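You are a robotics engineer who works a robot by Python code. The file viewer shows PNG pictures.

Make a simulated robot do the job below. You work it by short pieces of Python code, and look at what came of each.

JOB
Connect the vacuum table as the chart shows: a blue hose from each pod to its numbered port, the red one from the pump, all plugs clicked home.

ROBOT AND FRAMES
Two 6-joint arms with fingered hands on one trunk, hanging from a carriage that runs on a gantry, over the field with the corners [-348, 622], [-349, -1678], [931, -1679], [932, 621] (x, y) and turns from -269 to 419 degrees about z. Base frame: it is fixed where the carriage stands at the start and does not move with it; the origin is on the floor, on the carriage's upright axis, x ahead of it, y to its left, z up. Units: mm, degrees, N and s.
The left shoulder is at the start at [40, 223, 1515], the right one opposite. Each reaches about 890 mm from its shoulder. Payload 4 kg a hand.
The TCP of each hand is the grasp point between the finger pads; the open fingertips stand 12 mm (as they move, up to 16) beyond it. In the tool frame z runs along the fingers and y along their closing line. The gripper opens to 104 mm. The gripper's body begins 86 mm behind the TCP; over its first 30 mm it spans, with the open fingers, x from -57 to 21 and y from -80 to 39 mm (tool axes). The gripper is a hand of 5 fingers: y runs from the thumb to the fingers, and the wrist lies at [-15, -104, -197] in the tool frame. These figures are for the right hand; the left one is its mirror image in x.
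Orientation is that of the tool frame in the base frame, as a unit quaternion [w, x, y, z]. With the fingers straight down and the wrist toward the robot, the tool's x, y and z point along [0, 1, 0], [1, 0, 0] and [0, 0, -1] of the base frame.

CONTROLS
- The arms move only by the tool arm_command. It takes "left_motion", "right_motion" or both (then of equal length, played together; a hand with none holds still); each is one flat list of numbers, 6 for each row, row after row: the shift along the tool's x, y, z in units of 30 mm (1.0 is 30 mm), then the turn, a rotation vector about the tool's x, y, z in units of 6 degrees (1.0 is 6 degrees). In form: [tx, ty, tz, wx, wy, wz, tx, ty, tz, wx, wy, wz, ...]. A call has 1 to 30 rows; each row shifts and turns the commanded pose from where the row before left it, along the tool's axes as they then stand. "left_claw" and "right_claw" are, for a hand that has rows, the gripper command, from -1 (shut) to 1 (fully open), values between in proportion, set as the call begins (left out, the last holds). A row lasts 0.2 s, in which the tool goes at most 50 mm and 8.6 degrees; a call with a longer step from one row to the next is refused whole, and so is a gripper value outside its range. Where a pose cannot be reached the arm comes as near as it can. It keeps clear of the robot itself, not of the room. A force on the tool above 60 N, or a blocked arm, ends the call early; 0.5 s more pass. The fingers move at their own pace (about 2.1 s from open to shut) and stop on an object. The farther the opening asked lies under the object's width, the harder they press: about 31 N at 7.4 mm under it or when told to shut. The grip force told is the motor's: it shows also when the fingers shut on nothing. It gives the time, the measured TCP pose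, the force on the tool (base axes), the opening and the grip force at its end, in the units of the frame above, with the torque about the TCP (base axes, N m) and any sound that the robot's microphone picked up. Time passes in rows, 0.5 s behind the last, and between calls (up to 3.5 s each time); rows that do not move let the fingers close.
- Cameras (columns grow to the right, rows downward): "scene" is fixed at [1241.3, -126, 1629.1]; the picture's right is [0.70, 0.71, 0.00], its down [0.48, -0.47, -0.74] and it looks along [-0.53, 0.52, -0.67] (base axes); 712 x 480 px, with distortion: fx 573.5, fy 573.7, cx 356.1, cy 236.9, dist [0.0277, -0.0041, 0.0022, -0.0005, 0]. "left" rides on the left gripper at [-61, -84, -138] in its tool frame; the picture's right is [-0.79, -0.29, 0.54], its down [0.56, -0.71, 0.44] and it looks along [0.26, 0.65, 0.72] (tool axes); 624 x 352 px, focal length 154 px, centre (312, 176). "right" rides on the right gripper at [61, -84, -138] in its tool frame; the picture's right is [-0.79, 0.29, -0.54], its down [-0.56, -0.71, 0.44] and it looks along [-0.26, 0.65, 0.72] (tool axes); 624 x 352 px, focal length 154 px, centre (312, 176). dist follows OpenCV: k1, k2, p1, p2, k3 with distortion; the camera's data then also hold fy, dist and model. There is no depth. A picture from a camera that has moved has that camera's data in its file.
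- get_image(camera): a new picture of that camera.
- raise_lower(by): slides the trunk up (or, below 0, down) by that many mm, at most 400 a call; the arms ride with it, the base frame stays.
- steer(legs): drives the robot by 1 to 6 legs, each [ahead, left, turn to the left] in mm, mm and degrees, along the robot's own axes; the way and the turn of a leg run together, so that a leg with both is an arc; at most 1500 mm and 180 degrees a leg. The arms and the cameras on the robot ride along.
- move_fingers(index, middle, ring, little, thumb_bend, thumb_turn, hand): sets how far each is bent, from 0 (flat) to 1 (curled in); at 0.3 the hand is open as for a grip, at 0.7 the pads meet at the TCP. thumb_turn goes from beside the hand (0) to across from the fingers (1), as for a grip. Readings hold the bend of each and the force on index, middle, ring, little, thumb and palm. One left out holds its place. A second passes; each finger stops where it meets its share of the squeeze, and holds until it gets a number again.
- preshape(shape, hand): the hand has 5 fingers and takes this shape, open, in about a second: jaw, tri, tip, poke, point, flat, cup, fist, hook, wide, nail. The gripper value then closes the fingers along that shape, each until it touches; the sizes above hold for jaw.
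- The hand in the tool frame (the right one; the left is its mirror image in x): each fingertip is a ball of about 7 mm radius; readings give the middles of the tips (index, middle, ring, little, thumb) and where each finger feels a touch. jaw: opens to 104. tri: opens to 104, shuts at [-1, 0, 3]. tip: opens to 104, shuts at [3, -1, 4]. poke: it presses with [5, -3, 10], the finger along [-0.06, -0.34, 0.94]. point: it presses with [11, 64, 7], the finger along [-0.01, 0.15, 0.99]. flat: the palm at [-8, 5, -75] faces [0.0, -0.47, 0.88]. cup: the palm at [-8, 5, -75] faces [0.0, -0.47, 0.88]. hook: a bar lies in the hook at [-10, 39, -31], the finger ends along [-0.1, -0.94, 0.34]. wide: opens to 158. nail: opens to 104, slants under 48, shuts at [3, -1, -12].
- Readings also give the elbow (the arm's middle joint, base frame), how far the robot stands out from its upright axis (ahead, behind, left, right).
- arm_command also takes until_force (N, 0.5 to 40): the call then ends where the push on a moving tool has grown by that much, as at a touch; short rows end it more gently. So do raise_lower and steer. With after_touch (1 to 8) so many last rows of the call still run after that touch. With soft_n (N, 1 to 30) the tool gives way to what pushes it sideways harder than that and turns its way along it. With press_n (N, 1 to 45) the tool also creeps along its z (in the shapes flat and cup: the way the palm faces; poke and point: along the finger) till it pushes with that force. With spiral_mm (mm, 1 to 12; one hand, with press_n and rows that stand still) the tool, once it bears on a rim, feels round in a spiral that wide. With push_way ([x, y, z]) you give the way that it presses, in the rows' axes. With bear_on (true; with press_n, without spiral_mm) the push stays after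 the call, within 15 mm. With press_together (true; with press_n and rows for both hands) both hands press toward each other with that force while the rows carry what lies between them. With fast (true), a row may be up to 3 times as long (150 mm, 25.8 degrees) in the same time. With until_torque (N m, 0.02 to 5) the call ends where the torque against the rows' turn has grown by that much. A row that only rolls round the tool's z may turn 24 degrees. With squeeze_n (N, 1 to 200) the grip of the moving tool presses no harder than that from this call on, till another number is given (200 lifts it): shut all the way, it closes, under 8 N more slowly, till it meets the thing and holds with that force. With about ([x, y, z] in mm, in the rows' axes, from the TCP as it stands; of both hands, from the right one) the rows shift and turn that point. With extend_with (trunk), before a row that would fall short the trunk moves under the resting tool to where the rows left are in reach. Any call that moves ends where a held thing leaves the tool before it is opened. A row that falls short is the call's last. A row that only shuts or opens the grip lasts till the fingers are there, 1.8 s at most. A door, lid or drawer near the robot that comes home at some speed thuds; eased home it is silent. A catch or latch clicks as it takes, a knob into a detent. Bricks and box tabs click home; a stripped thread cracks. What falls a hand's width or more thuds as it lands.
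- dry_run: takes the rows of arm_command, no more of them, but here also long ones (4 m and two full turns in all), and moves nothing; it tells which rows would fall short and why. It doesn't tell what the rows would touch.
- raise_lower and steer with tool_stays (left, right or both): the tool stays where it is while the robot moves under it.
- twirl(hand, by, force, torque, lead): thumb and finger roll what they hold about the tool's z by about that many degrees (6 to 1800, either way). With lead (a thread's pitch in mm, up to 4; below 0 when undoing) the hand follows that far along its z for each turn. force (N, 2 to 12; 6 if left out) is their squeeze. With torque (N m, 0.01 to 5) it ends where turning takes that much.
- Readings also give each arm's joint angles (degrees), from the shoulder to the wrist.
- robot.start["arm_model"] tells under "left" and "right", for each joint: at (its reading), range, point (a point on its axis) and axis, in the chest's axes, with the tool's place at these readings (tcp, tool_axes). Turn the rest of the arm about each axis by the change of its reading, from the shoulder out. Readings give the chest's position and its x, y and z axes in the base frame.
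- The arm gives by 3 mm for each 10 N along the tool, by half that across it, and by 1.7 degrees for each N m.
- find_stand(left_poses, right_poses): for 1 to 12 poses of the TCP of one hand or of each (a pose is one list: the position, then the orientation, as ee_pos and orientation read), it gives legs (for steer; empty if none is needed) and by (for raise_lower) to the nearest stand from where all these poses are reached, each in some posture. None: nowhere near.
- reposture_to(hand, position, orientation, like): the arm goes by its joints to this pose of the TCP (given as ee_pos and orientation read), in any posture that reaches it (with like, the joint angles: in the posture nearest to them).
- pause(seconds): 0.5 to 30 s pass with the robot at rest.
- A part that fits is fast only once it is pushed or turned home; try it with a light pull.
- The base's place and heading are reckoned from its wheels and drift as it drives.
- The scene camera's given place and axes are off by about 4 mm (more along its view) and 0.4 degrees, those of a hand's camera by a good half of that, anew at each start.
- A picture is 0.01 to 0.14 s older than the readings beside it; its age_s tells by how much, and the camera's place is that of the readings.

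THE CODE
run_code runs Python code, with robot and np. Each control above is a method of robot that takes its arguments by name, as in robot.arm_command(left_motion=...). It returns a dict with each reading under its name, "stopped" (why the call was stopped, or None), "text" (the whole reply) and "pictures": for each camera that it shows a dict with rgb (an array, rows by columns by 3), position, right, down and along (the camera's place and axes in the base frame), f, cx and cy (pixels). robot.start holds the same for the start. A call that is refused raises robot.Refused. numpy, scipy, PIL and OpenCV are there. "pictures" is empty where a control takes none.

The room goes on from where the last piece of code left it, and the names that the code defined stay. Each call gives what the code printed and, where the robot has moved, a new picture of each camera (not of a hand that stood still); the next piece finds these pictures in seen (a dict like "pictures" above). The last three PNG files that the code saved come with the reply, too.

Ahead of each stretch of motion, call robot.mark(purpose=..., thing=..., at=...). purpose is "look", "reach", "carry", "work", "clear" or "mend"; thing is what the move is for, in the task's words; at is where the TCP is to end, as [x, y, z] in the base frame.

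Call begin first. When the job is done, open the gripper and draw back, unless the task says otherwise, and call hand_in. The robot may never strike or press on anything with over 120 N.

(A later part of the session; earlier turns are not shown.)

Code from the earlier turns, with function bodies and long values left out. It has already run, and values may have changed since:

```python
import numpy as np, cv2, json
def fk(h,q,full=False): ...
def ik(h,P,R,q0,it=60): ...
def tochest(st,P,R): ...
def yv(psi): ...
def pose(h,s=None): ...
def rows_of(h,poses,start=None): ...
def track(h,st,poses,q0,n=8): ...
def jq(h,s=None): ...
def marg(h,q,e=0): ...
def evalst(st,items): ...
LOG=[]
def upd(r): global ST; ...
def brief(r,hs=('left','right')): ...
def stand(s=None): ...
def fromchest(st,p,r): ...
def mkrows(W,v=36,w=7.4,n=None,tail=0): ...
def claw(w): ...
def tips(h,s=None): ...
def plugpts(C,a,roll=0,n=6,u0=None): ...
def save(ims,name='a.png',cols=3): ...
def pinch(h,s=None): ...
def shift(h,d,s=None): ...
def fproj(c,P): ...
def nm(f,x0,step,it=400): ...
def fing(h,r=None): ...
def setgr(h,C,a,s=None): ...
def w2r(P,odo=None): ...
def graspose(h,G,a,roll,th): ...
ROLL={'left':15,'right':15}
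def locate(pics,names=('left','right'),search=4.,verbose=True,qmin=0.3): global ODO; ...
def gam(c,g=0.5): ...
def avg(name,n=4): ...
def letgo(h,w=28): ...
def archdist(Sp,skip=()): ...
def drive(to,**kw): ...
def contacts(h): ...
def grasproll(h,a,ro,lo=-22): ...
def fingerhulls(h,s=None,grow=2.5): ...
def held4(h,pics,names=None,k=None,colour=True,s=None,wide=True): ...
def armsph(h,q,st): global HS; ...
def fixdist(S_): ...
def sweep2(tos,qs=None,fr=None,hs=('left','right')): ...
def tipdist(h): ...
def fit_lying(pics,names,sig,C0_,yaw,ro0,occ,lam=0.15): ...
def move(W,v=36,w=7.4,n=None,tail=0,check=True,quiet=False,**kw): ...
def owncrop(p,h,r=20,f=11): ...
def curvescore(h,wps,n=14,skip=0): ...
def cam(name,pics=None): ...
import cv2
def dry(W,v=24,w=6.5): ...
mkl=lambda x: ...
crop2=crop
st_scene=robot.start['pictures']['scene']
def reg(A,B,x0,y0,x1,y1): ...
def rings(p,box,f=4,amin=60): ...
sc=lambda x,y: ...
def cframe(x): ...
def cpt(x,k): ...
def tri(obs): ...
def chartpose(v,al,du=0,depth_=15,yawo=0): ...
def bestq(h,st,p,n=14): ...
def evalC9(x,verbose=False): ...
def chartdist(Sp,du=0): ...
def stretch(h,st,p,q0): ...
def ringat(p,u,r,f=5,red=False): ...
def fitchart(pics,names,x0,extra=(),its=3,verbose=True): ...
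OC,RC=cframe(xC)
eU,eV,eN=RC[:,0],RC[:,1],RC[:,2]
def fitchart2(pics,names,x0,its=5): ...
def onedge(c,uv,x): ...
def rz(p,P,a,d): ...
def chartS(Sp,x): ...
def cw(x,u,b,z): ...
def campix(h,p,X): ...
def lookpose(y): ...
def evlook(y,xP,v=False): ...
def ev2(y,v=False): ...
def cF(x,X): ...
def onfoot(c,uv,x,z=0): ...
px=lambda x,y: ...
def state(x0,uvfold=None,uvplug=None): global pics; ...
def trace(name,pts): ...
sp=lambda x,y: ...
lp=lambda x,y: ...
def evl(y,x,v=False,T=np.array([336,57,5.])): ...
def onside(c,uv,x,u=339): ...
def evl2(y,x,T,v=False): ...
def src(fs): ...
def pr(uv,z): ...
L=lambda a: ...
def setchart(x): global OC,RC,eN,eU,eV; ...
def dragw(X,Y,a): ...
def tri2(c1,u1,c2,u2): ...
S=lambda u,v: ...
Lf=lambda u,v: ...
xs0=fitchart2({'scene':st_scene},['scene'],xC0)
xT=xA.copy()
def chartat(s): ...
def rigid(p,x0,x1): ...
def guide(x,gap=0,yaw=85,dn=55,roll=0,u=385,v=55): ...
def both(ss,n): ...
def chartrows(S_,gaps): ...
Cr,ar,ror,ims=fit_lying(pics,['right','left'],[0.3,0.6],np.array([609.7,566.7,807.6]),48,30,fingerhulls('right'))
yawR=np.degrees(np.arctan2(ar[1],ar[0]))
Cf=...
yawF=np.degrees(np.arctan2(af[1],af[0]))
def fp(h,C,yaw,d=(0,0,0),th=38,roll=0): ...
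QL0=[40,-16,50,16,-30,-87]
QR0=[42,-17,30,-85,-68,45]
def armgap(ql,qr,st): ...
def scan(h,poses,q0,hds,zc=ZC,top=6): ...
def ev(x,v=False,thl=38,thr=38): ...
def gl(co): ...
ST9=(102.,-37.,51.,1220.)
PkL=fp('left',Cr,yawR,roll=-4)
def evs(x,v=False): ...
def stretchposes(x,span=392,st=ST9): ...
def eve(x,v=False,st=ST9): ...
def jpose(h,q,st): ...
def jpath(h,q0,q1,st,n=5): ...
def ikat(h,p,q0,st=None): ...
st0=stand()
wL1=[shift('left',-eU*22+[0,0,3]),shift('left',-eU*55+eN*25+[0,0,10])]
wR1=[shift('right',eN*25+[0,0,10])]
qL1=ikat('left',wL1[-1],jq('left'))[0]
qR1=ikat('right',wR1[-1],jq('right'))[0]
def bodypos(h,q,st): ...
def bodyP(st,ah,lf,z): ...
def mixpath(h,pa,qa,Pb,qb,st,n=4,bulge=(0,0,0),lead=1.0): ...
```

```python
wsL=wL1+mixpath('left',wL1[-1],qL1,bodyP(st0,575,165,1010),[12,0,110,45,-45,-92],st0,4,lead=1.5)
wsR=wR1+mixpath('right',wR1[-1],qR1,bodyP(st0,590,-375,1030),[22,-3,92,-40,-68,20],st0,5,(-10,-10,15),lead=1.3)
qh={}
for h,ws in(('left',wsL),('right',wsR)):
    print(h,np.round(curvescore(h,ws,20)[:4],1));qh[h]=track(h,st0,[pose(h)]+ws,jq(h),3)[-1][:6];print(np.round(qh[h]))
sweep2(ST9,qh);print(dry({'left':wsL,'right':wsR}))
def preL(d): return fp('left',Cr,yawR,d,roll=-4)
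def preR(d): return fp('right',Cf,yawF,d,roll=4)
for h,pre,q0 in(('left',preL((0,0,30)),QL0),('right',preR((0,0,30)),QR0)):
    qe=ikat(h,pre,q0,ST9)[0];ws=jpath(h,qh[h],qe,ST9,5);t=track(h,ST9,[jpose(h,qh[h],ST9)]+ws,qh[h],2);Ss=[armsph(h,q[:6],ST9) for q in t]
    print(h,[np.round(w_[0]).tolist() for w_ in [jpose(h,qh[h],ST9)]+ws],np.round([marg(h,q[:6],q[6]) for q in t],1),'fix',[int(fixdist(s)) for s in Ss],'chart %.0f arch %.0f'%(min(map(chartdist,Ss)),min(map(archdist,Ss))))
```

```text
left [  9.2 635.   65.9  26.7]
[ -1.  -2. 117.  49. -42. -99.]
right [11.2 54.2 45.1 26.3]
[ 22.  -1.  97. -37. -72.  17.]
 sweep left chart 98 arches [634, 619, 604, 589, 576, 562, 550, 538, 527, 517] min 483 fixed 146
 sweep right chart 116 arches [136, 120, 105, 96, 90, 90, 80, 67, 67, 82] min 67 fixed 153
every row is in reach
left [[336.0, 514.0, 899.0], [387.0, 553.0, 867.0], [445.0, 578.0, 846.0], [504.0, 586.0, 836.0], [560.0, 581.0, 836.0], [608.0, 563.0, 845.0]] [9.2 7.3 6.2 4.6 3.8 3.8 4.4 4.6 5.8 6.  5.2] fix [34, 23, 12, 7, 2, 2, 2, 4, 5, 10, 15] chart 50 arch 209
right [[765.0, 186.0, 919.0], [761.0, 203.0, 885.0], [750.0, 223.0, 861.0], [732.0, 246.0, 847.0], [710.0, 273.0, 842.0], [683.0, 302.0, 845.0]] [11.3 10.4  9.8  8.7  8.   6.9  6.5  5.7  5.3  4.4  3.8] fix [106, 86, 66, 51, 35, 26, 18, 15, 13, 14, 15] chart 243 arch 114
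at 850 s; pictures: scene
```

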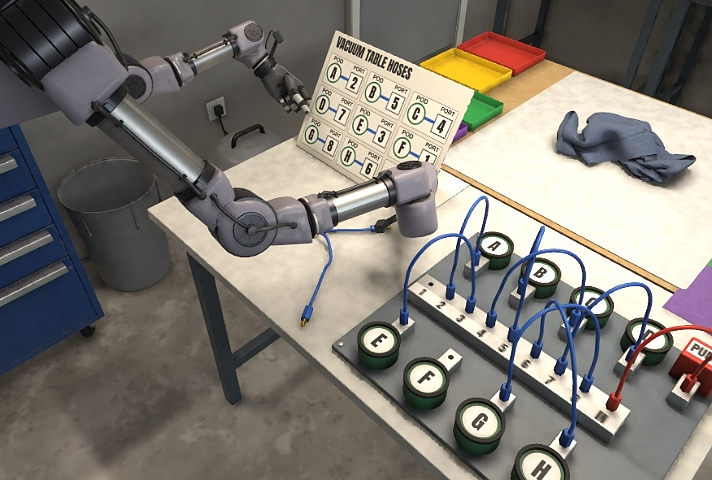

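```python
robot.mark(purpose='clear',thing='chart',at=[float(x) for x in wsL[-1][0]])
letgo('left',30);fing('left')
print(((tips('left')-OC)@RC)[[0,4]])
wsL[0]=shift('left',-eU*22+[0,0,3])
r=move({'left':wsL,'right':wsR},v=30,w=7,left_claw=claw(30),right_claw=claw(30))
pics={n:avg(n,3) for n in ['scene']}
xs=fitchart2(pics,['scene'],xT);print(np.round(xs0[:6],1),reg(st_scene,pics['scene'],335,35,400,110),reg(st_scene,pics['scene'],400,65,480,130))
```

```text
open 30.4 851.5
left tips [-6.5 20.9  3.7] [ -0.1 -23.2   2.2] bend [0.59, 0.93, 0.95, 0.96, 0.58, 1.0] ff [0.1, 0.1, 0.0, 0.0, 0.0, 0.1] w 30.4 grip 0.0 []
[[  7.2  96.1 -20.9]
 [ 10.2 100.8  23.4]]
t 857.3 stopped: None | base [262.7, 72.6, 84.2] chest [261.5, 73.8, 1331.2]
  left pos [156.1, 662.9, 1011.8] F [0.1, -0.4, 0.5] M [-0.04, 0.01, 0.0] w 30.8 grip 0.1 ff [0.0, 0.1, 0.1, 0.0, 0.0, 0.0] q [ -0.7  -1.9 117.5  47.9 -42.1 -98.3]
  right pos [692.5, 623.8, 1028.9] F [-0.7, 0.0, -0.3] M [-0.02, -0.02, 0.02] w 29.9 grip 0.0 ff [0.0, 0.0, 0.1, 0.0, 0.0, 0.0] q [ 21.9  -1.4  97.  -37.2 -71.9  17. ]
   > left joints allow a turn about the tool's z of: [60.0, -50.0]
   > right joints allow a turn about the tool's z of: [110.0, -110.0]
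chart [225.5 655.4 801.7  -0.7  60.    0.1] rms 1.69 BR [646.5 650.4 801.1] sC sD sE sF sG sH sP 
Traceback (most recent call last):
  File "code511", line 7, in <module>
    xs=fitchart2(pics,['scene'],xT);print(np.round(xs0[:6],1),reg(st_scene,pics['scene'],335,35,400,110),reg(st_scene,pics['scene'],400,65,480,130))
                                                              ~~~^^^^^^^^^^^^^^^^^^^^^^^^^^^^^^^^^^^^^^^
  File "code422", line 5, in reg
    M=np.eye(2,3,dtype='f');cc,M=cv2.findTransformECC(a,b,M,cv2.MOTION_TRANSLATION,(3,100,1e-5),None,1);return np.round(M[:,2],2).tolist(),round(cc,2)
                                 ~~~~~~~~~~~~~~~~~~~~^^^^^^^^^^^^^^^^^^^^^^^^^^^^^^^^^^^^^^^^^^^^^^^^^^
cv2.error: OpenCV(4.12.0) /io/opencv/modules/video/src/ecc.cpp:589: error: (-7:Iterations do not converge) The algorithm stopped before its convergence. The correlation is going to be minimized. Images may be uncorrelated or non-overlapped in function 'findTransformECC'
at 857 s; pictures: scene, right, left
```

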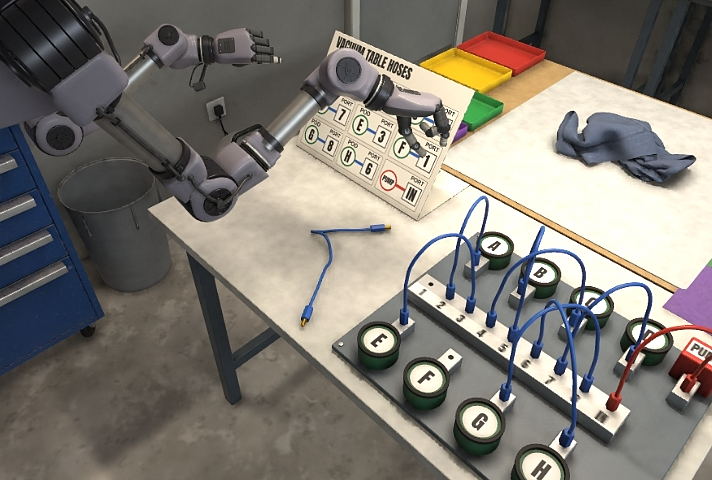

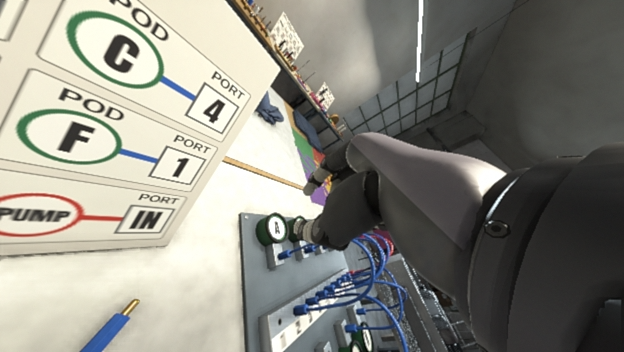

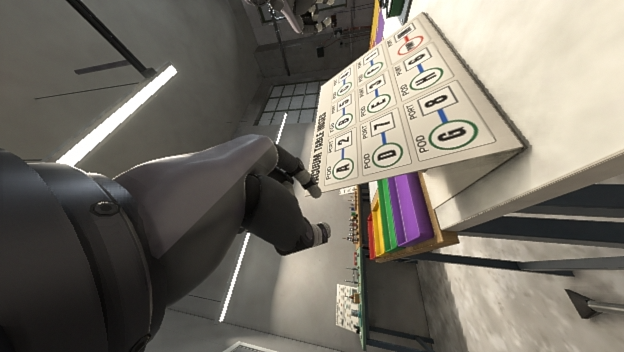

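```python
sweep2(ST9)
robot.mark(purpose='reach',thing='last blue hose, both plugs',at=[float(x) for x in PkL[0]])
drive(ST9)
for h in('left','right'):
    S_=armsph(h,jq(h),(*stand()[:3],ST9[3]));print(h,'after lowering: fix %.0f arch %.0f chart %.0f'%(fixdist(S_),archdist(S_),chartdist(S_)))
```

```text
sweep left chart 99 arches [634, 618, 603, 589, 575, 562, 549, 538, 526, 516] min 483 fixed 149
 sweep right chart 114 arches [136, 120, 106, 96, 91, 90, 81, 67, 67, 81] min 68 fixed 153
t 859.6 stopped: None | base [106.0, -39.5, 51.3] chest [102.0, -41.0, 1330.3]
[ 102.   -41.    51.  1330.3]
left after lowering: fix 38 arch 477 chart 149
right after lowering: fix 107 arch 169 chart 453
at 860 s; pictures: scene, right, left
```

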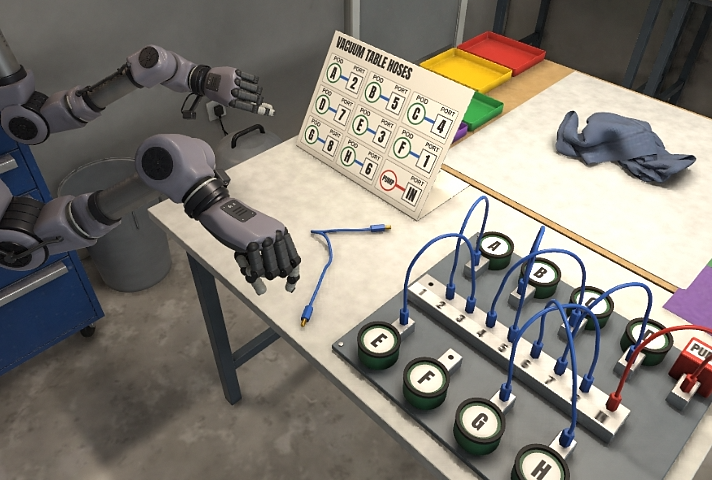

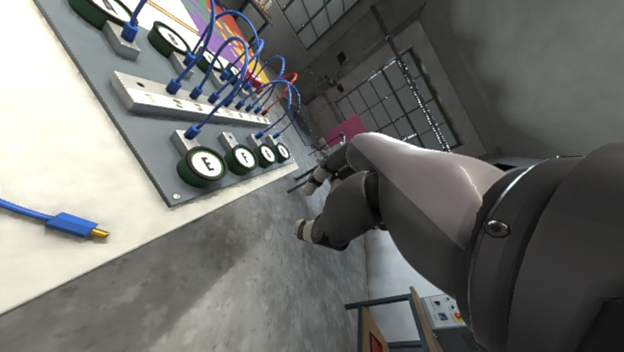

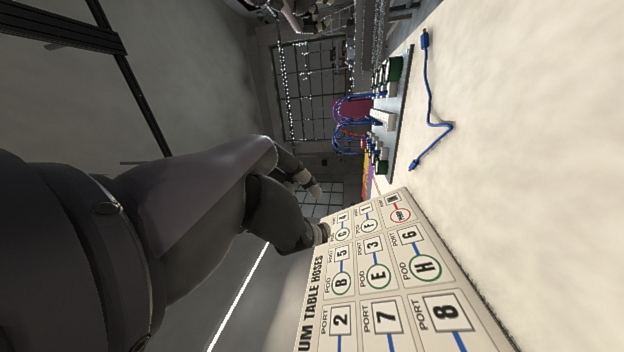

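```python
pics={n:avg(n,4) for n in ['scene','right','left']}
locate(pics,names=('right',),search=7)
Cf,af,rof,ims=fit_lying(pics,['right','scene'],[0.3,1.0],w2r([685.5,298,807.6]),-57,30,fingerhulls('right'));save(ims)
yawF=np.degrees(np.arctan2(af[1],af[0]));print(Cf,yawF,grasproll('right',af,rof))
stL=(*stand()[:3],ST9[3]);dzT=stand()[3]-ST9[3]
W={}
for h,pre,pk,q0 in(('left',preL((0,0,32)),preL((0,0,0)),QL0),('right',preR((0,0,32)),preR((0,0,0)),QR0)):
    qe=ikat(h,pre,q0,stL)[0];pa=jpose(h,jq(h),stL)
    ws=mixpath(h,pa,jq(h),pre[0],qe,stL,4,(0,0,8));t=track(h,stL,[pa]+ws+[pk],jq(h),2);Ss=[armsph(h,q[:6],stL) for q in t]
    print(h,np.round([marg(h,q[:6],q[6]) for q in t],1),'fix',[int(fixdist(s)) for s in Ss],'chart %.0f arch %.0f'%(min(map(chartdist,Ss)),min(map(archdist,Ss))))
    W[h]=[(p[0]+[0,0,dzT],p[1]) for p in ws+[pk]]
print(robot.dry_run(**mkrows(W,30,7))['text'][:400])
```

```text
ODO [0.27, 0.58, -0.06] r1(-0.0,-0.2) rF(-0.9,0.2)
fit C [685.  297.5 807.7] axis [ 55. -84.  -1.] roll 30 offs [ 0.  -0.1 -0.2  0.5] score 671 | alts [(668, [0.0, -0.0, -0.0]), (634, [0.1, 0.1, -0.3]), (574, [-0.1, 0.1, 0.4]), (662, [0.2, 0.0, -0.0])]
[685.  297.5 807.7] -56.833543474404195 0.009669891912508888
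left [ 9.   3.5 -0.6 -3.  -4.4 -3.1 -1.3  2.4  5.5  6.   4.6] fix [37, 40, 42, 43, 43, 42, 34, 25, 17, 1, -14] chart 64 arch 209
right [11.3  9.   7.2  5.5  4.8  3.9  3.8  3.5  3.7  4.5  5.4] fix [106, 94, 83, 72, 63, 52, 41, 29, 17, 1, -14] chart 238 arch 118
left hand would fall short: row 3, 4, 5, 6, 7, 8, 9, 10 (row 3: the arm would meet the robot's body; short by 6.0 mm and 0.0 degrees; another posture of the arm reaches the last pose; with extend_with the robot looks for a place from which the rows are in reach)
left fingertips at the last pose, as now bent (base frame): [[628.0, 552.0, 923.0], [583.0, 542.0, 961.0], [579.0, 549.0, 977.0], [575.0,
at 860 s; pictures: scene, a.png
```

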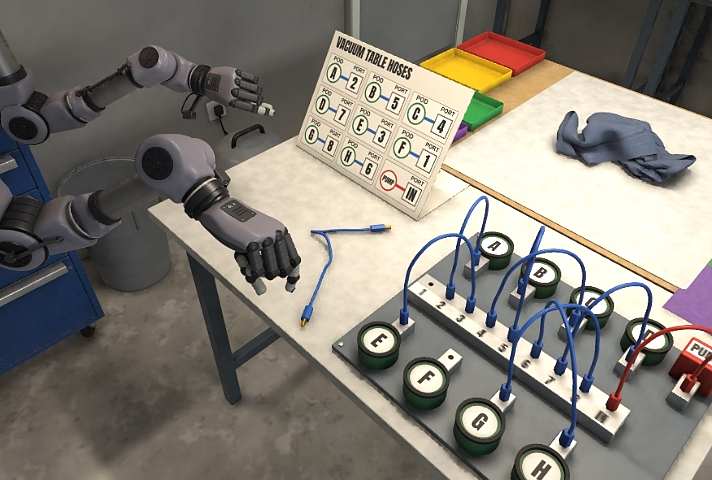

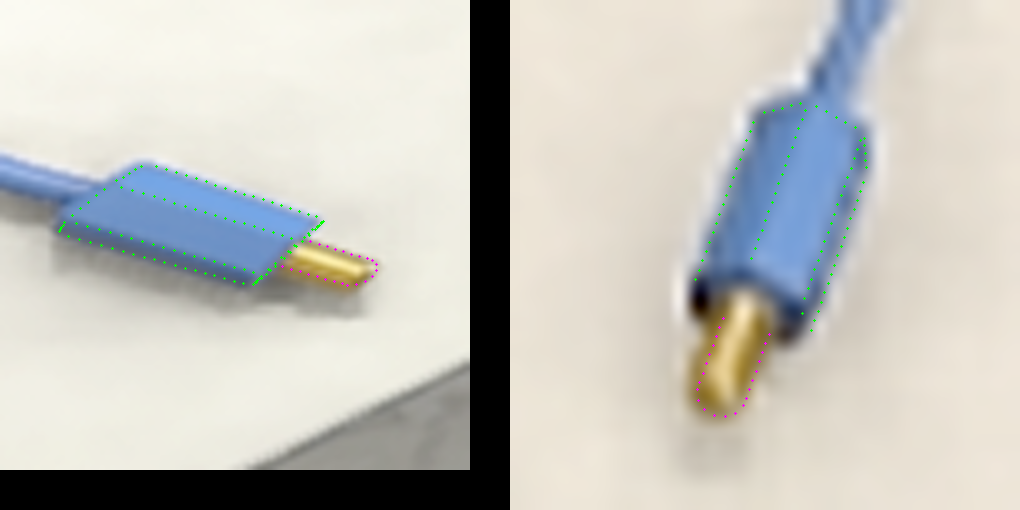

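```python
def jmix(h,pa,qa,pb,qb,st,n=5,bulge=(0,0,0)):
    out=[]
    for t in np.linspace(0,1,n+1)[1:]:
        P,Rr=jpose(h,np.array(qa)+(np.array(qb)-np.array(qa))*t,st);P=P.copy();P[2]=pa[0][2]+(pb[0][2]-pa[0][2])*t
        out.append((P+np.array(bulge,float)*np.sin(np.pi*t),Rr))
    out[-1]=pb;return out
def preR(d): return fp('right',Cf,yawF,d,roll=2)
W={};WS={}
for h,pre,pk,q0 in(('left',preL((0,0,32)),preL((0,0,0)),QL0),('right',preR((0,0,32)),preR((0,0,0)),QR0)):
    qe=ikat(h,pre,q0,stL)[0];pa=jpose(h,jq(h),stL)
    ws=jmix(h,pa,jq(h),pre,qe,stL,5);t=track(h,stL,[pa]+ws+[pk],jq(h),2);Ss=[armsph(h,q[:6],stL) for q in t]
    print(h,np.round([marg(h,q[:6],q[6]) for q in t],1),'fix',[int(fixdist(s)) for s in Ss],'chart %.0f arch %.0f'%(min(map(chartdist,Ss)),min(map(archdist,Ss))))
    W[h]=[(p[0]+[0,0,dzT],p[1]) for p in ws+[pk]];WS[h]=t
print([int(armgap(a[:6],b[:6],stL)[0]) for a,b in zip(WS['left'],WS['right'])])
print(robot.dry_run(**mkrows(W,30,7))['text'][:300])
```

```text
left [9.  6.9 5.5 3.8 3.1 3.4 3.9 4.2 5.6 6.1 5.5 6.  4.6] fix [37, 37, 36, 36, 36, 35, 35, 31, 26, 21, 17, 1, -14] chart 64 arch 209
right [11.3 10.5 10.   8.7  7.9  6.8  6.1  5.1  4.5  3.6  3.2  4.   4.9] fix [106, 95, 85, 74, 64, 55, 47, 40, 32, 25, 18, 2, -13] chart 238 arch 114
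[308, 291, 274, 246, 220, 188, 159, 124, 88, 55, 18, 23, 36]
every row is in reach
left fingertips at the last pose, as now bent (base frame): [[628.0, 552.0, 923.0], [583.0, 542.0, 961.0], [579.0, 549.0, 977.0], [575.0, 556.0, 993.0], [590.0, 575.0, 918.0]]
right fingertips at the last pose, as now bent (base frame): [[703.0, 312.0, 920.0], [662.0, 326.0, 96
at 860 s; pictures: scene
```

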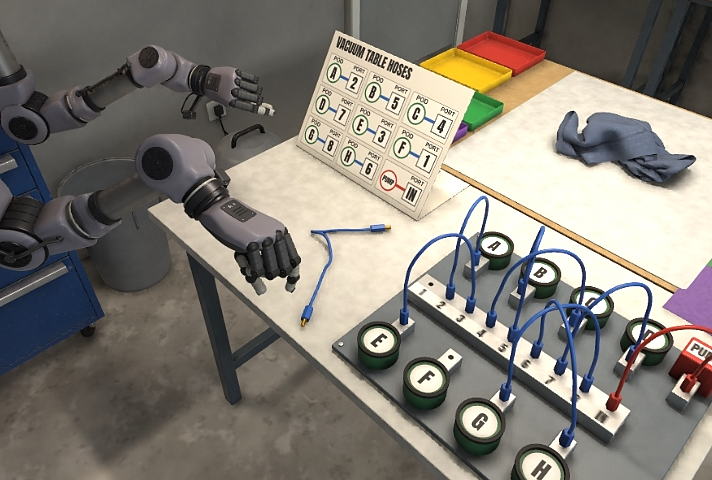

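```python
r=upd(robot.raise_lower(by=float(ST9[3]-stand()[3])));print(r['stopped'],np.round(stand(),1))
W={}
for h,pre,q0 in(('left',preL((-2,2,27)),QL0),('right',preR((4,-6,27)),QR0)):
    qe=ikat(h,pre,q0)[0];W[h]=jmix(h,pose(h),jq(h),pre,qe,stand(),5);print(np.round(curvescore(h,W[h])[:4],1))
r=move(W,v=30,w=7,left_claw=claw(28),right_claw=claw(28),tail=1)
pics={n:avg(n,4) for n in ['scene','right','left']}
```

```text
None [ 101.8  -41.5   51.  1221.3]
[  3.5 211.   12.1  62.2]
[  3.6 114.7  13.6 249.9]
t 864.4 stopped: None | base [105.7, -39.7, 51.3] chest [101.8, -41.5, 1221.3]
  left pos [607.6, 564.5, 841.5] F [-0.4, -0.2, 0.3] M [-0.04, -0.01, 0.05] w 26.3 grip 0.1 ff [0.1, 0.0, 0.1, 0.1, 0.0, 0.1] q [  50.9  -16.4   36.    39.4  -29.5 -108. ]
  right pos [686.7, 294.4, 841.4] F [-0.2, -0.2, 0.1] M [0.01, 0.0, -0.04] w 28.8 grip 0.1 ff [0.1, 0.0, 0.0, 0.1, 0.0, 0.1] q [ 40.7 -17.5  36.5 -80.8 -79.   39.2]
   > left joints allow a turn about the tool's z of: [20.0, -40.0]
   > right joints allow a turn about the tool's z of: [20.0, -90.0]
at 864 s; pictures: scene, right, left
```

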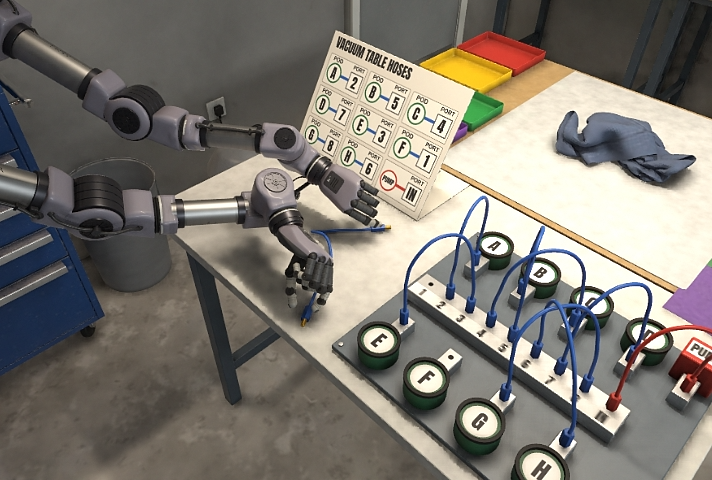

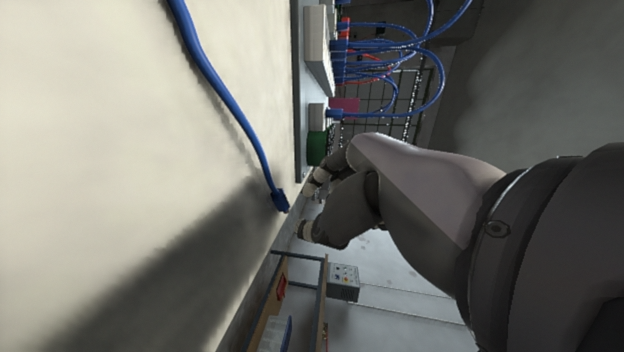

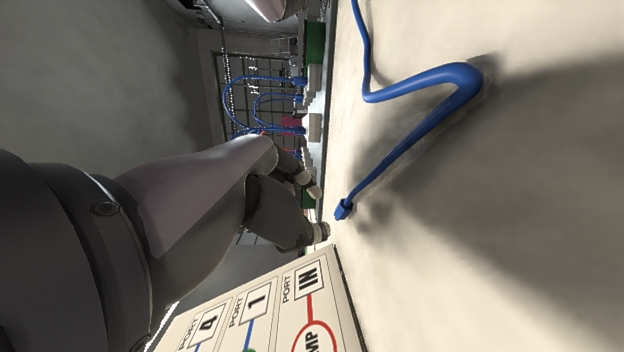

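```python
Cr2,ar2,ror2,im1=fit_lying(pics,['left','scene'],[0.3,1.0],Cr,yawR,ror,fingerhulls('left'))
Cf2,af2,rof2,im2=fit_lying(pics,['right','scene'],[0.3,1.0],Cf,yawF,rof,fingerhulls('right'))
for C_,a_,ro_,h,C0_ in((Cr2,ar2,ror2,'left',Cr),(Cf2,af2,rof2,'right',Cf)):
    print(h,C_,C_-C0_,'yaw %.1f'%np.degrees(np.arctan2(a_[1],a_[0])),'gr %.1f'%grasproll(h,a_,ro_),tips(h)[[0,4]])
save(im1+im2,cols=2)
```

```text
fit C [609.9 567.2 807. ] axis [60. 80.  1.] roll 34 offs [-0.1  0.1 -0.1  0.3] score 315 | alts [(290, [-0.6, -0.4, 0.2]), (250, [-1.2, -0.5, -0.4]), (284, [0.1, 0.1, 0.3]), (302, [0.1, -0.1, -0.2])]
fit C [685.1 298.3 808.4] axis [ 57. -82.  -2.] roll 34 offs [ 0.1  0.  -0.2 -0. ] score 318 | alts [(297, [-0.1, 0.0, 0.0]), (259, [0.0, 0.3, 0.4]), (271, [-1.4, -1.2, -0.0]), (275, [0.6, -1.1, -0.5])]
left [609.9 567.2 807. ] [-1.3  1.1 -0.7] yaw 53.0 gr -3.6 [[626.7 554.  839.1]
 [590.1 576.  834.5]]
right [685.1 298.3 808.4] [0.1 0.8 0.8] yaw -55.2 gr 3.9 [[704.  305.  836.8]
 [667.8 283.3 835.9]]
at 864 s; pictures: a.png
```

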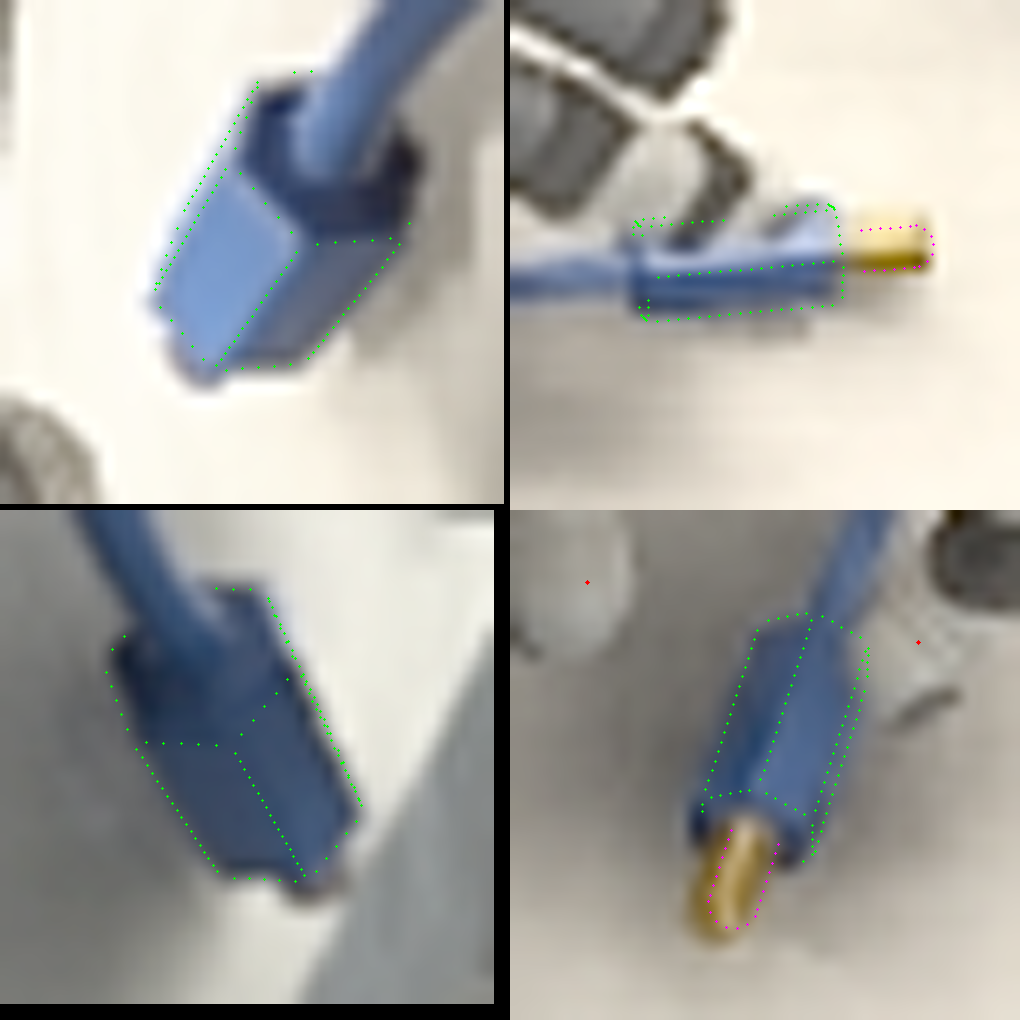

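```python
Cr=np.array([610.2,567.0,807.6]);yawR=54.;Cf=np.array([685.1,298.0,807.8]);yawF=-56.
GK={'left':(Cr,yawR,-3),'right':(Cf,yawF,2)};W={};GP={}
for h,(C_,y_,r_) in GK.items():
    W[h]=[fp(h,C_,y_,(0,0,14),roll=r_),fp(h,C_,y_,(0,0,2),roll=r_)];GP[h]=C_-3.5*yv(y_);GP[h][2]=809.6
robot.mark(purpose='reach',thing='last blue hose, both plugs',at=[float(x) for x in W['left'][-1][0]])
r=move(W,n=6)
for h in W: print(h,'err',GP[h]-pinch(h),np.round(tips(h)[[0,4]],1).tolist())
pics={n:avg(n,2) for n in ['right','left']}
save([owncrop(pics,'left',r=30,f=8),owncrop(pics,'right',r=30,f=8)])
```

```text
t 866.0 stopped: None | base [105.7, -39.6, 51.3] chest [101.2, -39.9, 1218.5]
  left pos [605.5, 564.7, 816.2] F [-0.5, -0.3, 1.2] M [0.07, -0.06, -0.01] w 26.3 grip 0.1 ff [0.1, 0.0, 0.0, 0.0, 2.3, 0.0] q [  56.7  -14.7   22.4   53.3  -25.7 -121.7]
  right pos [683.3, 302.0, 816.3] F [-0.3, 0.6, -0.1] M [-0.01, 0.02, 0.01] w 28.8 grip 0.1 ff [0.0, 0.1, 0.0, 0.0, 0.0, 0.0] q [ 42.8 -17.3  28.2 -81.6 -77.8  45.3]
   > left_touch: [-, -, -, -, [-2.8, -25.2, 11.8]]
   > left joints allow a turn about the tool's z of: [0.0, -30.0]
   > right joints allow a turn about the tool's z of: [10.0, -90.0]
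left err [ 1.9 -1.  -1.7] [[624.4, 553.9, 813.6], [588.1, 576.4, 809.4]]
right err [-0.5 -0.3 -1.8] [[700.5, 312.8, 811.8], [664.5, 290.7, 810.7]]
at 866 s; pictures: scene, right, left, a.png
```

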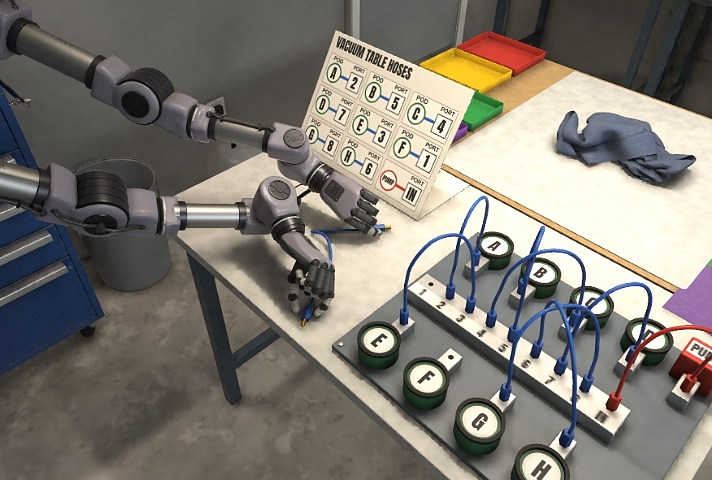

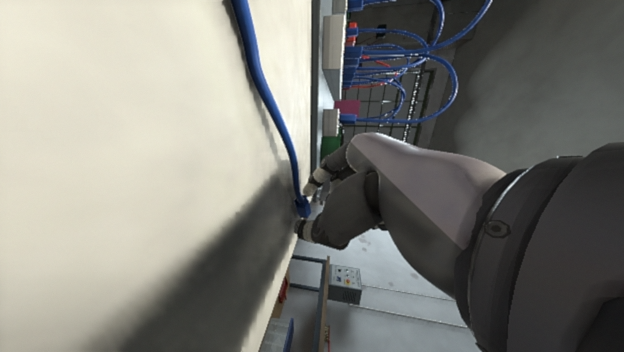

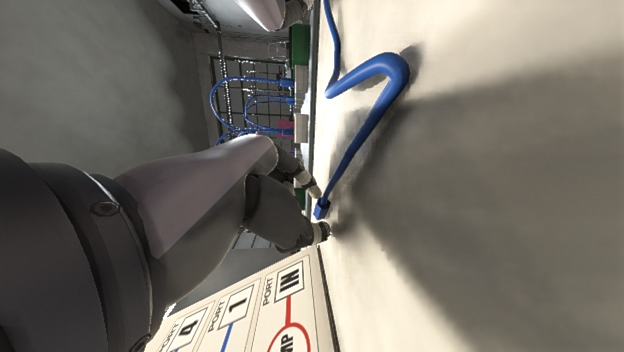

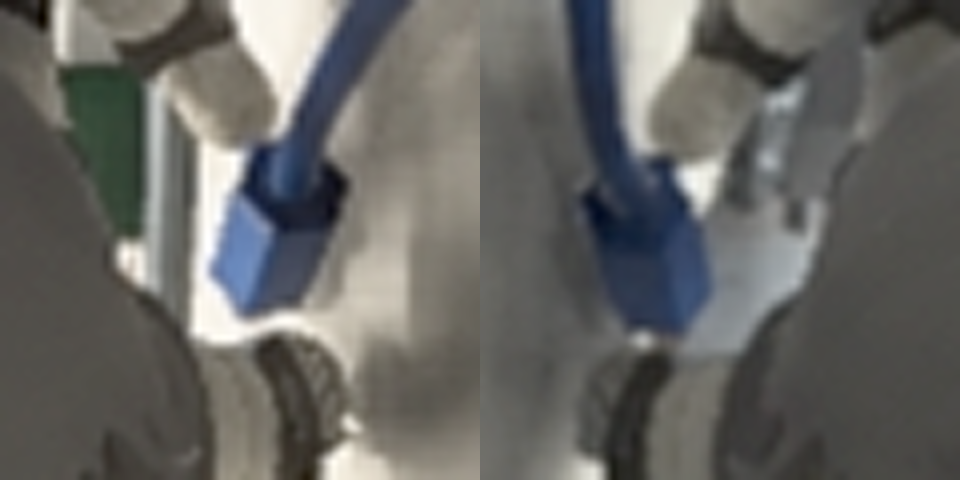

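```python
fl=fp('left',Cr,yawR,(0.3,-0.2,0.1),roll=0);fr_=fp('right',Cf,yawF,(0,0,-0.1),roll=3)
print(curvescore('left',[fl],3)[0],curvescore('right',[fr_],3)[0])
rows={'left_motion':rows_of('left',[fl])+[0.]*24,'right_motion':rows_of('right',[fr_])+[0.]*24}
print(robot.dry_run(**rows)['text'][:22])
r=upd(robot.arm_command(**rows,left_claw=-1,right_claw=-1,squeeze_n=16));brief(r)
for h in('left','right'): fing(h);contacts(h);print(pinch(h)-GP[h],'dist %.1f'%tipdist(h))
pics={n:avg(n,3) for n in ['right','left','scene']}
save([owncrop(pics,'left',r=30,f=8),owncrop(pics,'right',r=30,f=8)])
```

```text
4.745562588800092 4.463390574008418
every row is in reach

t 867.5 stopped: None | base [105.7, -39.7, 51.3] chest [100.4, -40.2, 1218.6]
  left pos [607.6, 563.1, 815.4] F [-0.5, 0.5, -0.1] M [-0.03, 0.04, 0.01] w 9.3 grip 15.9 ff [14.7, 0.0, 0.1, 0.0, 14.5, 0.0] q [  61.7  -15.3   13.4   54.6  -22.3 -125.6]
  right pos [682.2, 300.3, 814.2] F [0.1, 0.0, 0.8] M [0.01, -0.02, 0.04] w 11.3 grip 7.0 ff [7.2, 0.0, 0.0, 0.0, 6.1, 0.1] q [ 43.3 -17.2  27.6 -80.2 -78.   44.1]
   > left_touch: [[-5.1, 7.2, 3.7], -, -, -, [1.4, -7.1, 1.9]]
   > right_touch: [[5.9, 7.7, 4.8], -, -, -, [-0.1, -6.8, 3.1]]
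   > left joints allow a turn about the tool's z of: [0.0, -10.0]
   > right joints allow a turn about the tool's z of: [10.0, -90.0]
left tips [-6.  10.3  3.4] [  2.7 -10.6   1.9] bend [0.68, 0.97, 0.99, 1.0, 0.66, 1.0] ff [14.7, 0.0, 0.1, 0.0, 14.5, 0.0] w 9.3 grip 15.9 ['left_touch: [[-5.1, 7.2, 3.7], -, -, -, [1.4, -7.1, 1.9]]']
span 15.8 idx n [-2.4  2.2 -0. ] thumb n [ 2.8 -2.4 -0.4] pts [614.6 559.  810.4] [602.6 568.5 814.1]
[-0.1 -0.4  0.9] dist 22.7
right tips [ 5.9 11.7  3.8] [ -0.4 -12.4   2.8] bend [0.67, 0.96, 0.98, 0.98, 0.66, 1.0] ff [7.2, 0.0, 0.0, 0.0, 6.1, 0.1] w 11.3 grip 7.0 ['right_touch: [[5.9, 7.7, 4.8], -, -, -, [-0.1, -6.8, 3.1]]']
span 15.8 idx n [-3.2 -2.4 -1.1] thumb n [5.1 2.4 0.2] pts [689.9 303.9 807.5] [677.4 295.2 811.6]
[-0.7 -1.4 -0.3] dist 24.9
at 868 s; pictures: scene, right, left, a.png
```

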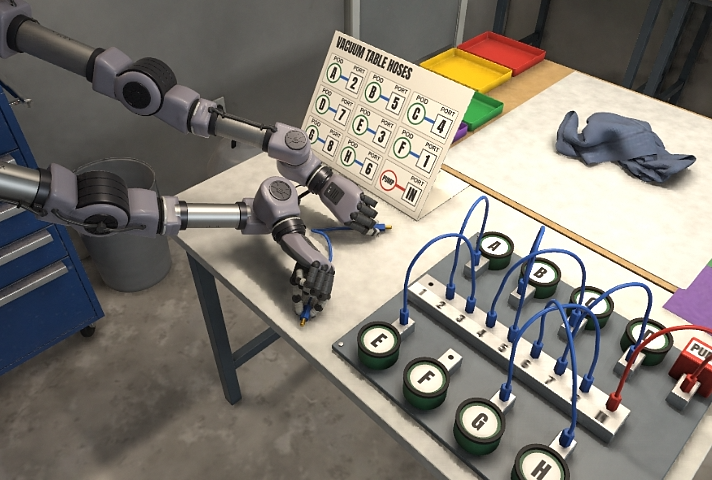

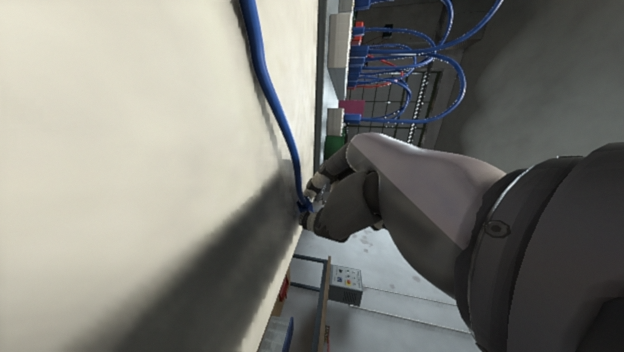

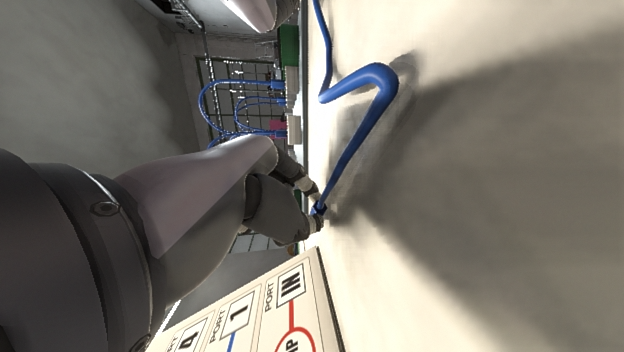

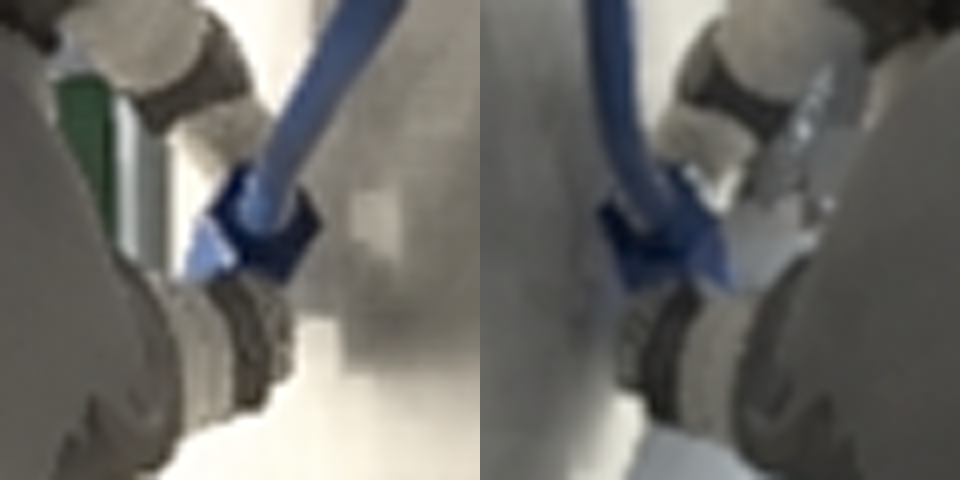

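```python
r=upd(robot.get_image(camera='right')) if False else None
setgr('left',np.array([610.2,567.0,808.5]),yv(yawR));setgr('right',np.array([685.1,298.0,808.2]),yv(yawF));ROLL['left']=ror2;ROLL['right']=rof2
out=[]
for h in('left','right'):
    C_,a_,ims=held4(h,pics,[h,'scene']);out+=ims;setgr(h,C_,a_);print(h,C_,a_,np.degrees(np.arctan2(a_[1],a_[0])))
save(out,cols=2)
```

```text
C [611.9 567.  811.2] axis [69. 72. -5.] roll 45 bend [ 1.3 -2.7] offs [-0.  -0.  -0.3 -0.1] score 143
fit C [612.5 566.7 809.5] axis [72. 70.  1.] roll 26 offs [ 0.3 -0.1 -0.4 -0.3] score 206 | alts [(197, [-0.6, -0.4, -0.5]), (189, [-1.3, -0.3, -0.7]), (186, [-1.0, -0.3, -0.9]), (213, [-0.5, 0.4, 0.2])]
  tool C [-1.4  1.7  8.2] axis [57. 30. 77.] back 4.9 off [-0.6  0.6  3. ] tilt 90.4 
left [612.5 566.7 809.5] [0.7 0.7 0. ] 44.18294612185551
C [684.6 295.4 809.9] axis [ 60. -80.   1.] roll 25 bend [1.4 0.9] offs [ 0.   0.  -0.4 -0. ] score 139
fit C [683.7 295.4 808.8] axis [ 56. -83.   3.] roll 40 offs [ 0.  -0.  -0.4  0. ] score 215 | alts [(212, [2.1, 2.1, 0.4]), (195, [1.7, 2.5, 0.5]), (215, [0.0, 0.2, -0.0]), (210, [1.9, 1.6, -0.9])]
  tool C [ 1.  -1.4  7.2] axis [-63.  14.  77.] back 4.0 off [1.2 0.9 1.3] tilt 91.8 
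right [683.7 295.4 808.8] [ 0.6 -0.8  0. ] -55.84871993495682
at 868 s; pictures: a.png
```

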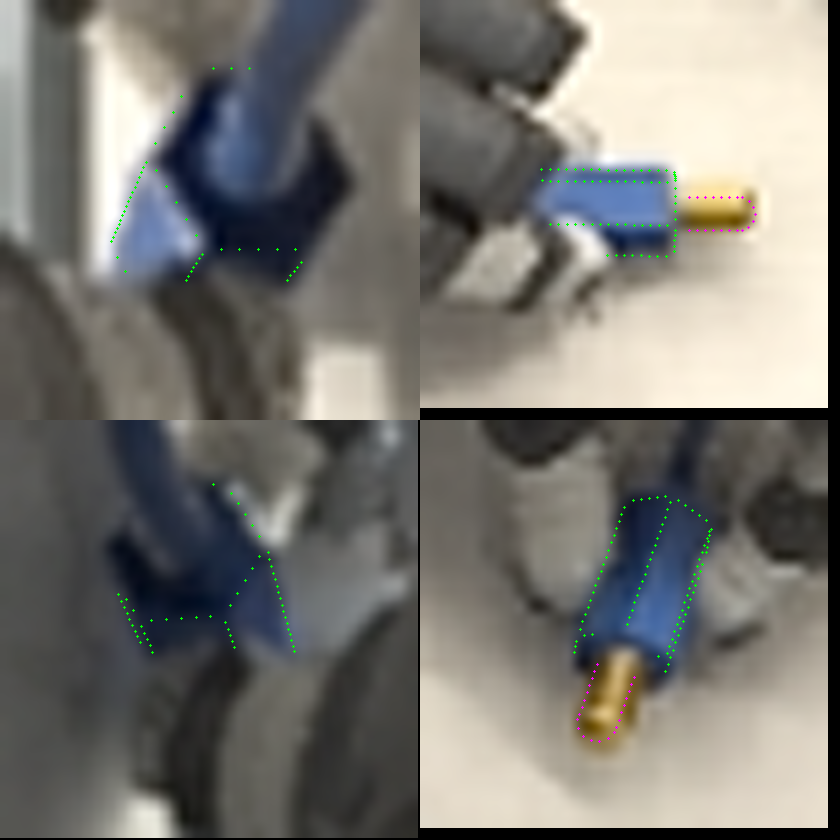

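```python
pics={n:avg(n,8) for n in ['right','left','scene']}
out=[]
for h in('left','right'):
    C_,a_,ims=held4(h,pics,[h,'scene'],colour=False);t_=tips(h)[[0,4]];print(t_,C_)
    c_=cam(h,pics);u=np.round(fproj(c_,C_)[0]).astype(int);f=14;r_=22
    im=crop2(gam(pics[h],0.7),u[0]-r_,u[1]-r_,u[0]+r_,u[1]+r_,f).copy()
    def P2(X): return tuple(np.round((fproj(c_,X)[0]-(u-r_)+.5)*f).astype(int).tolist())
    b,p=plugpts(C_,a_,ROLL[h])
    for i_ in range(6):
        cv2.line(im,P2(b[i_]),P2(b[(i_+1)%6]),(0,255,0),1);cv2.line(im,P2(b[i_]),P2(b[i_+6]),(0,255,0),1)
    for t1 in t_: cv2.circle(im,P2(t1),int(7/np.linalg.norm(t1-c_['position'])*154*f*1.05),(255,0,0),1)
    out.append(im)
save(out)
for h in('left','right'):
    print(h,[(round(r_['time_s']),np.round(np.array(r_[h+'_fingertips'])[[0,4]],1).tolist(),r_[h+'_grasp_force']) for r_ in LOG if 0<r_[h+'_gripper_width']<14 and 13<r_[h+'_grasp_force']<19 and r_[h+'_shape']=='tip'][-8:])
```

```text
fit C [612.2 566.5 809.1] axis [71. 70. -0.] roll 25 offs [-0.1 -0.  -0.2 -0.4] score 207 | alts [(198, [-0.1, 0.4, 0.3]), (205, [-0.2, 0.2, -0.1]), (199, [0.4, -0.4, 0.6]), (194, [-0.9, 0.5, -0.2])]
  tool C [-1.9  1.3  8.2] axis [56. 29. 77.] back 4.6 off [-0.5  0.5  3.4] tilt 90.0 
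[[617.  556.8 810.4]
 [599.8 570.9 814.5]] [612.2 566.5 809.1]
fit C [683.6 295.3 808.7] axis [ 56. -83.   2.] roll 40 offs [ 0.1 -0.  -0.2 -0.1] score 217 | alts [(207, [-0.1, -0.0, -0.0]), (202, [0.3, 0.0, 0.7]), (206, [0.4, 0.3, 0.5]), (195, [-0.1, 0.4, -0.7])]
  tool C [ 1.1 -1.6  7.4] axis [-62.  13.  77.] back 4.0 off [1.3 0.9 1.4] tilt 91.3 
[[693.  306.4 808.5]
 [672.4 292.7 811.4]] [683.6 295.3 808.7]
left [(294, [[-5.7, 10.1, 3.9], [1.7, -12.0, 2.1]], 14.2), (388, [[-6.0, 10.8, 4.8], [2.5, -11.6, 1.8]], 14.1), (459, [[-6.6, 10.2, 4.5], [2.5, -13.4, 1.8]], 13.9), (531, [[-6.4, 10.5, 2.6], [2.1, -11.9, 2.1]], 14.0), (606, [[-5.9, 9.9, 3.7], [3.2, -11.7, 1.7]], 14.5), (674, [[-5.8, 9.0, 4.9], [1.7, -13.1, 1.7]], 14.5), (766, [[-6.9, 4.7, 2.7], [0.4, -6.5, 2.8]], 16.0), (868, [[-6.0, 10.3, 3.4], [2.7, -10.6, 1.9]], 15.9)]
right [(606, [[6.0, 11.3, 3.2], [-0.6, -10.6, 2.1]], 18.1), (662, [[6.2, 9.9, 4.6], [-3.2, -11.2, 2.8]], 16.3), (664, [[6.5, 11.5, 4.5], [-0.8, -12.3, 2.1]], 16.1), (665, [[6.5, 11.5, 4.5], [-0.8, -12.3, 2.1]], 16.6), (669, [[6.5, 11.5, 4.5], [-0.8, -12.3, 2.1]], 18.0), (670, [[6.5, 11.5, 4.5], [-0.8, -12.3, 2.1]], 17.7), (672, [[6.5, 11.5, 4.5], [0.6, -12.4, 3.0]], 18.3), (674, [[6.5, 11.5, 4.5], [0.7, -12.6, 3.2]], 18.4)]
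at 868 s; pictures: a.png
```

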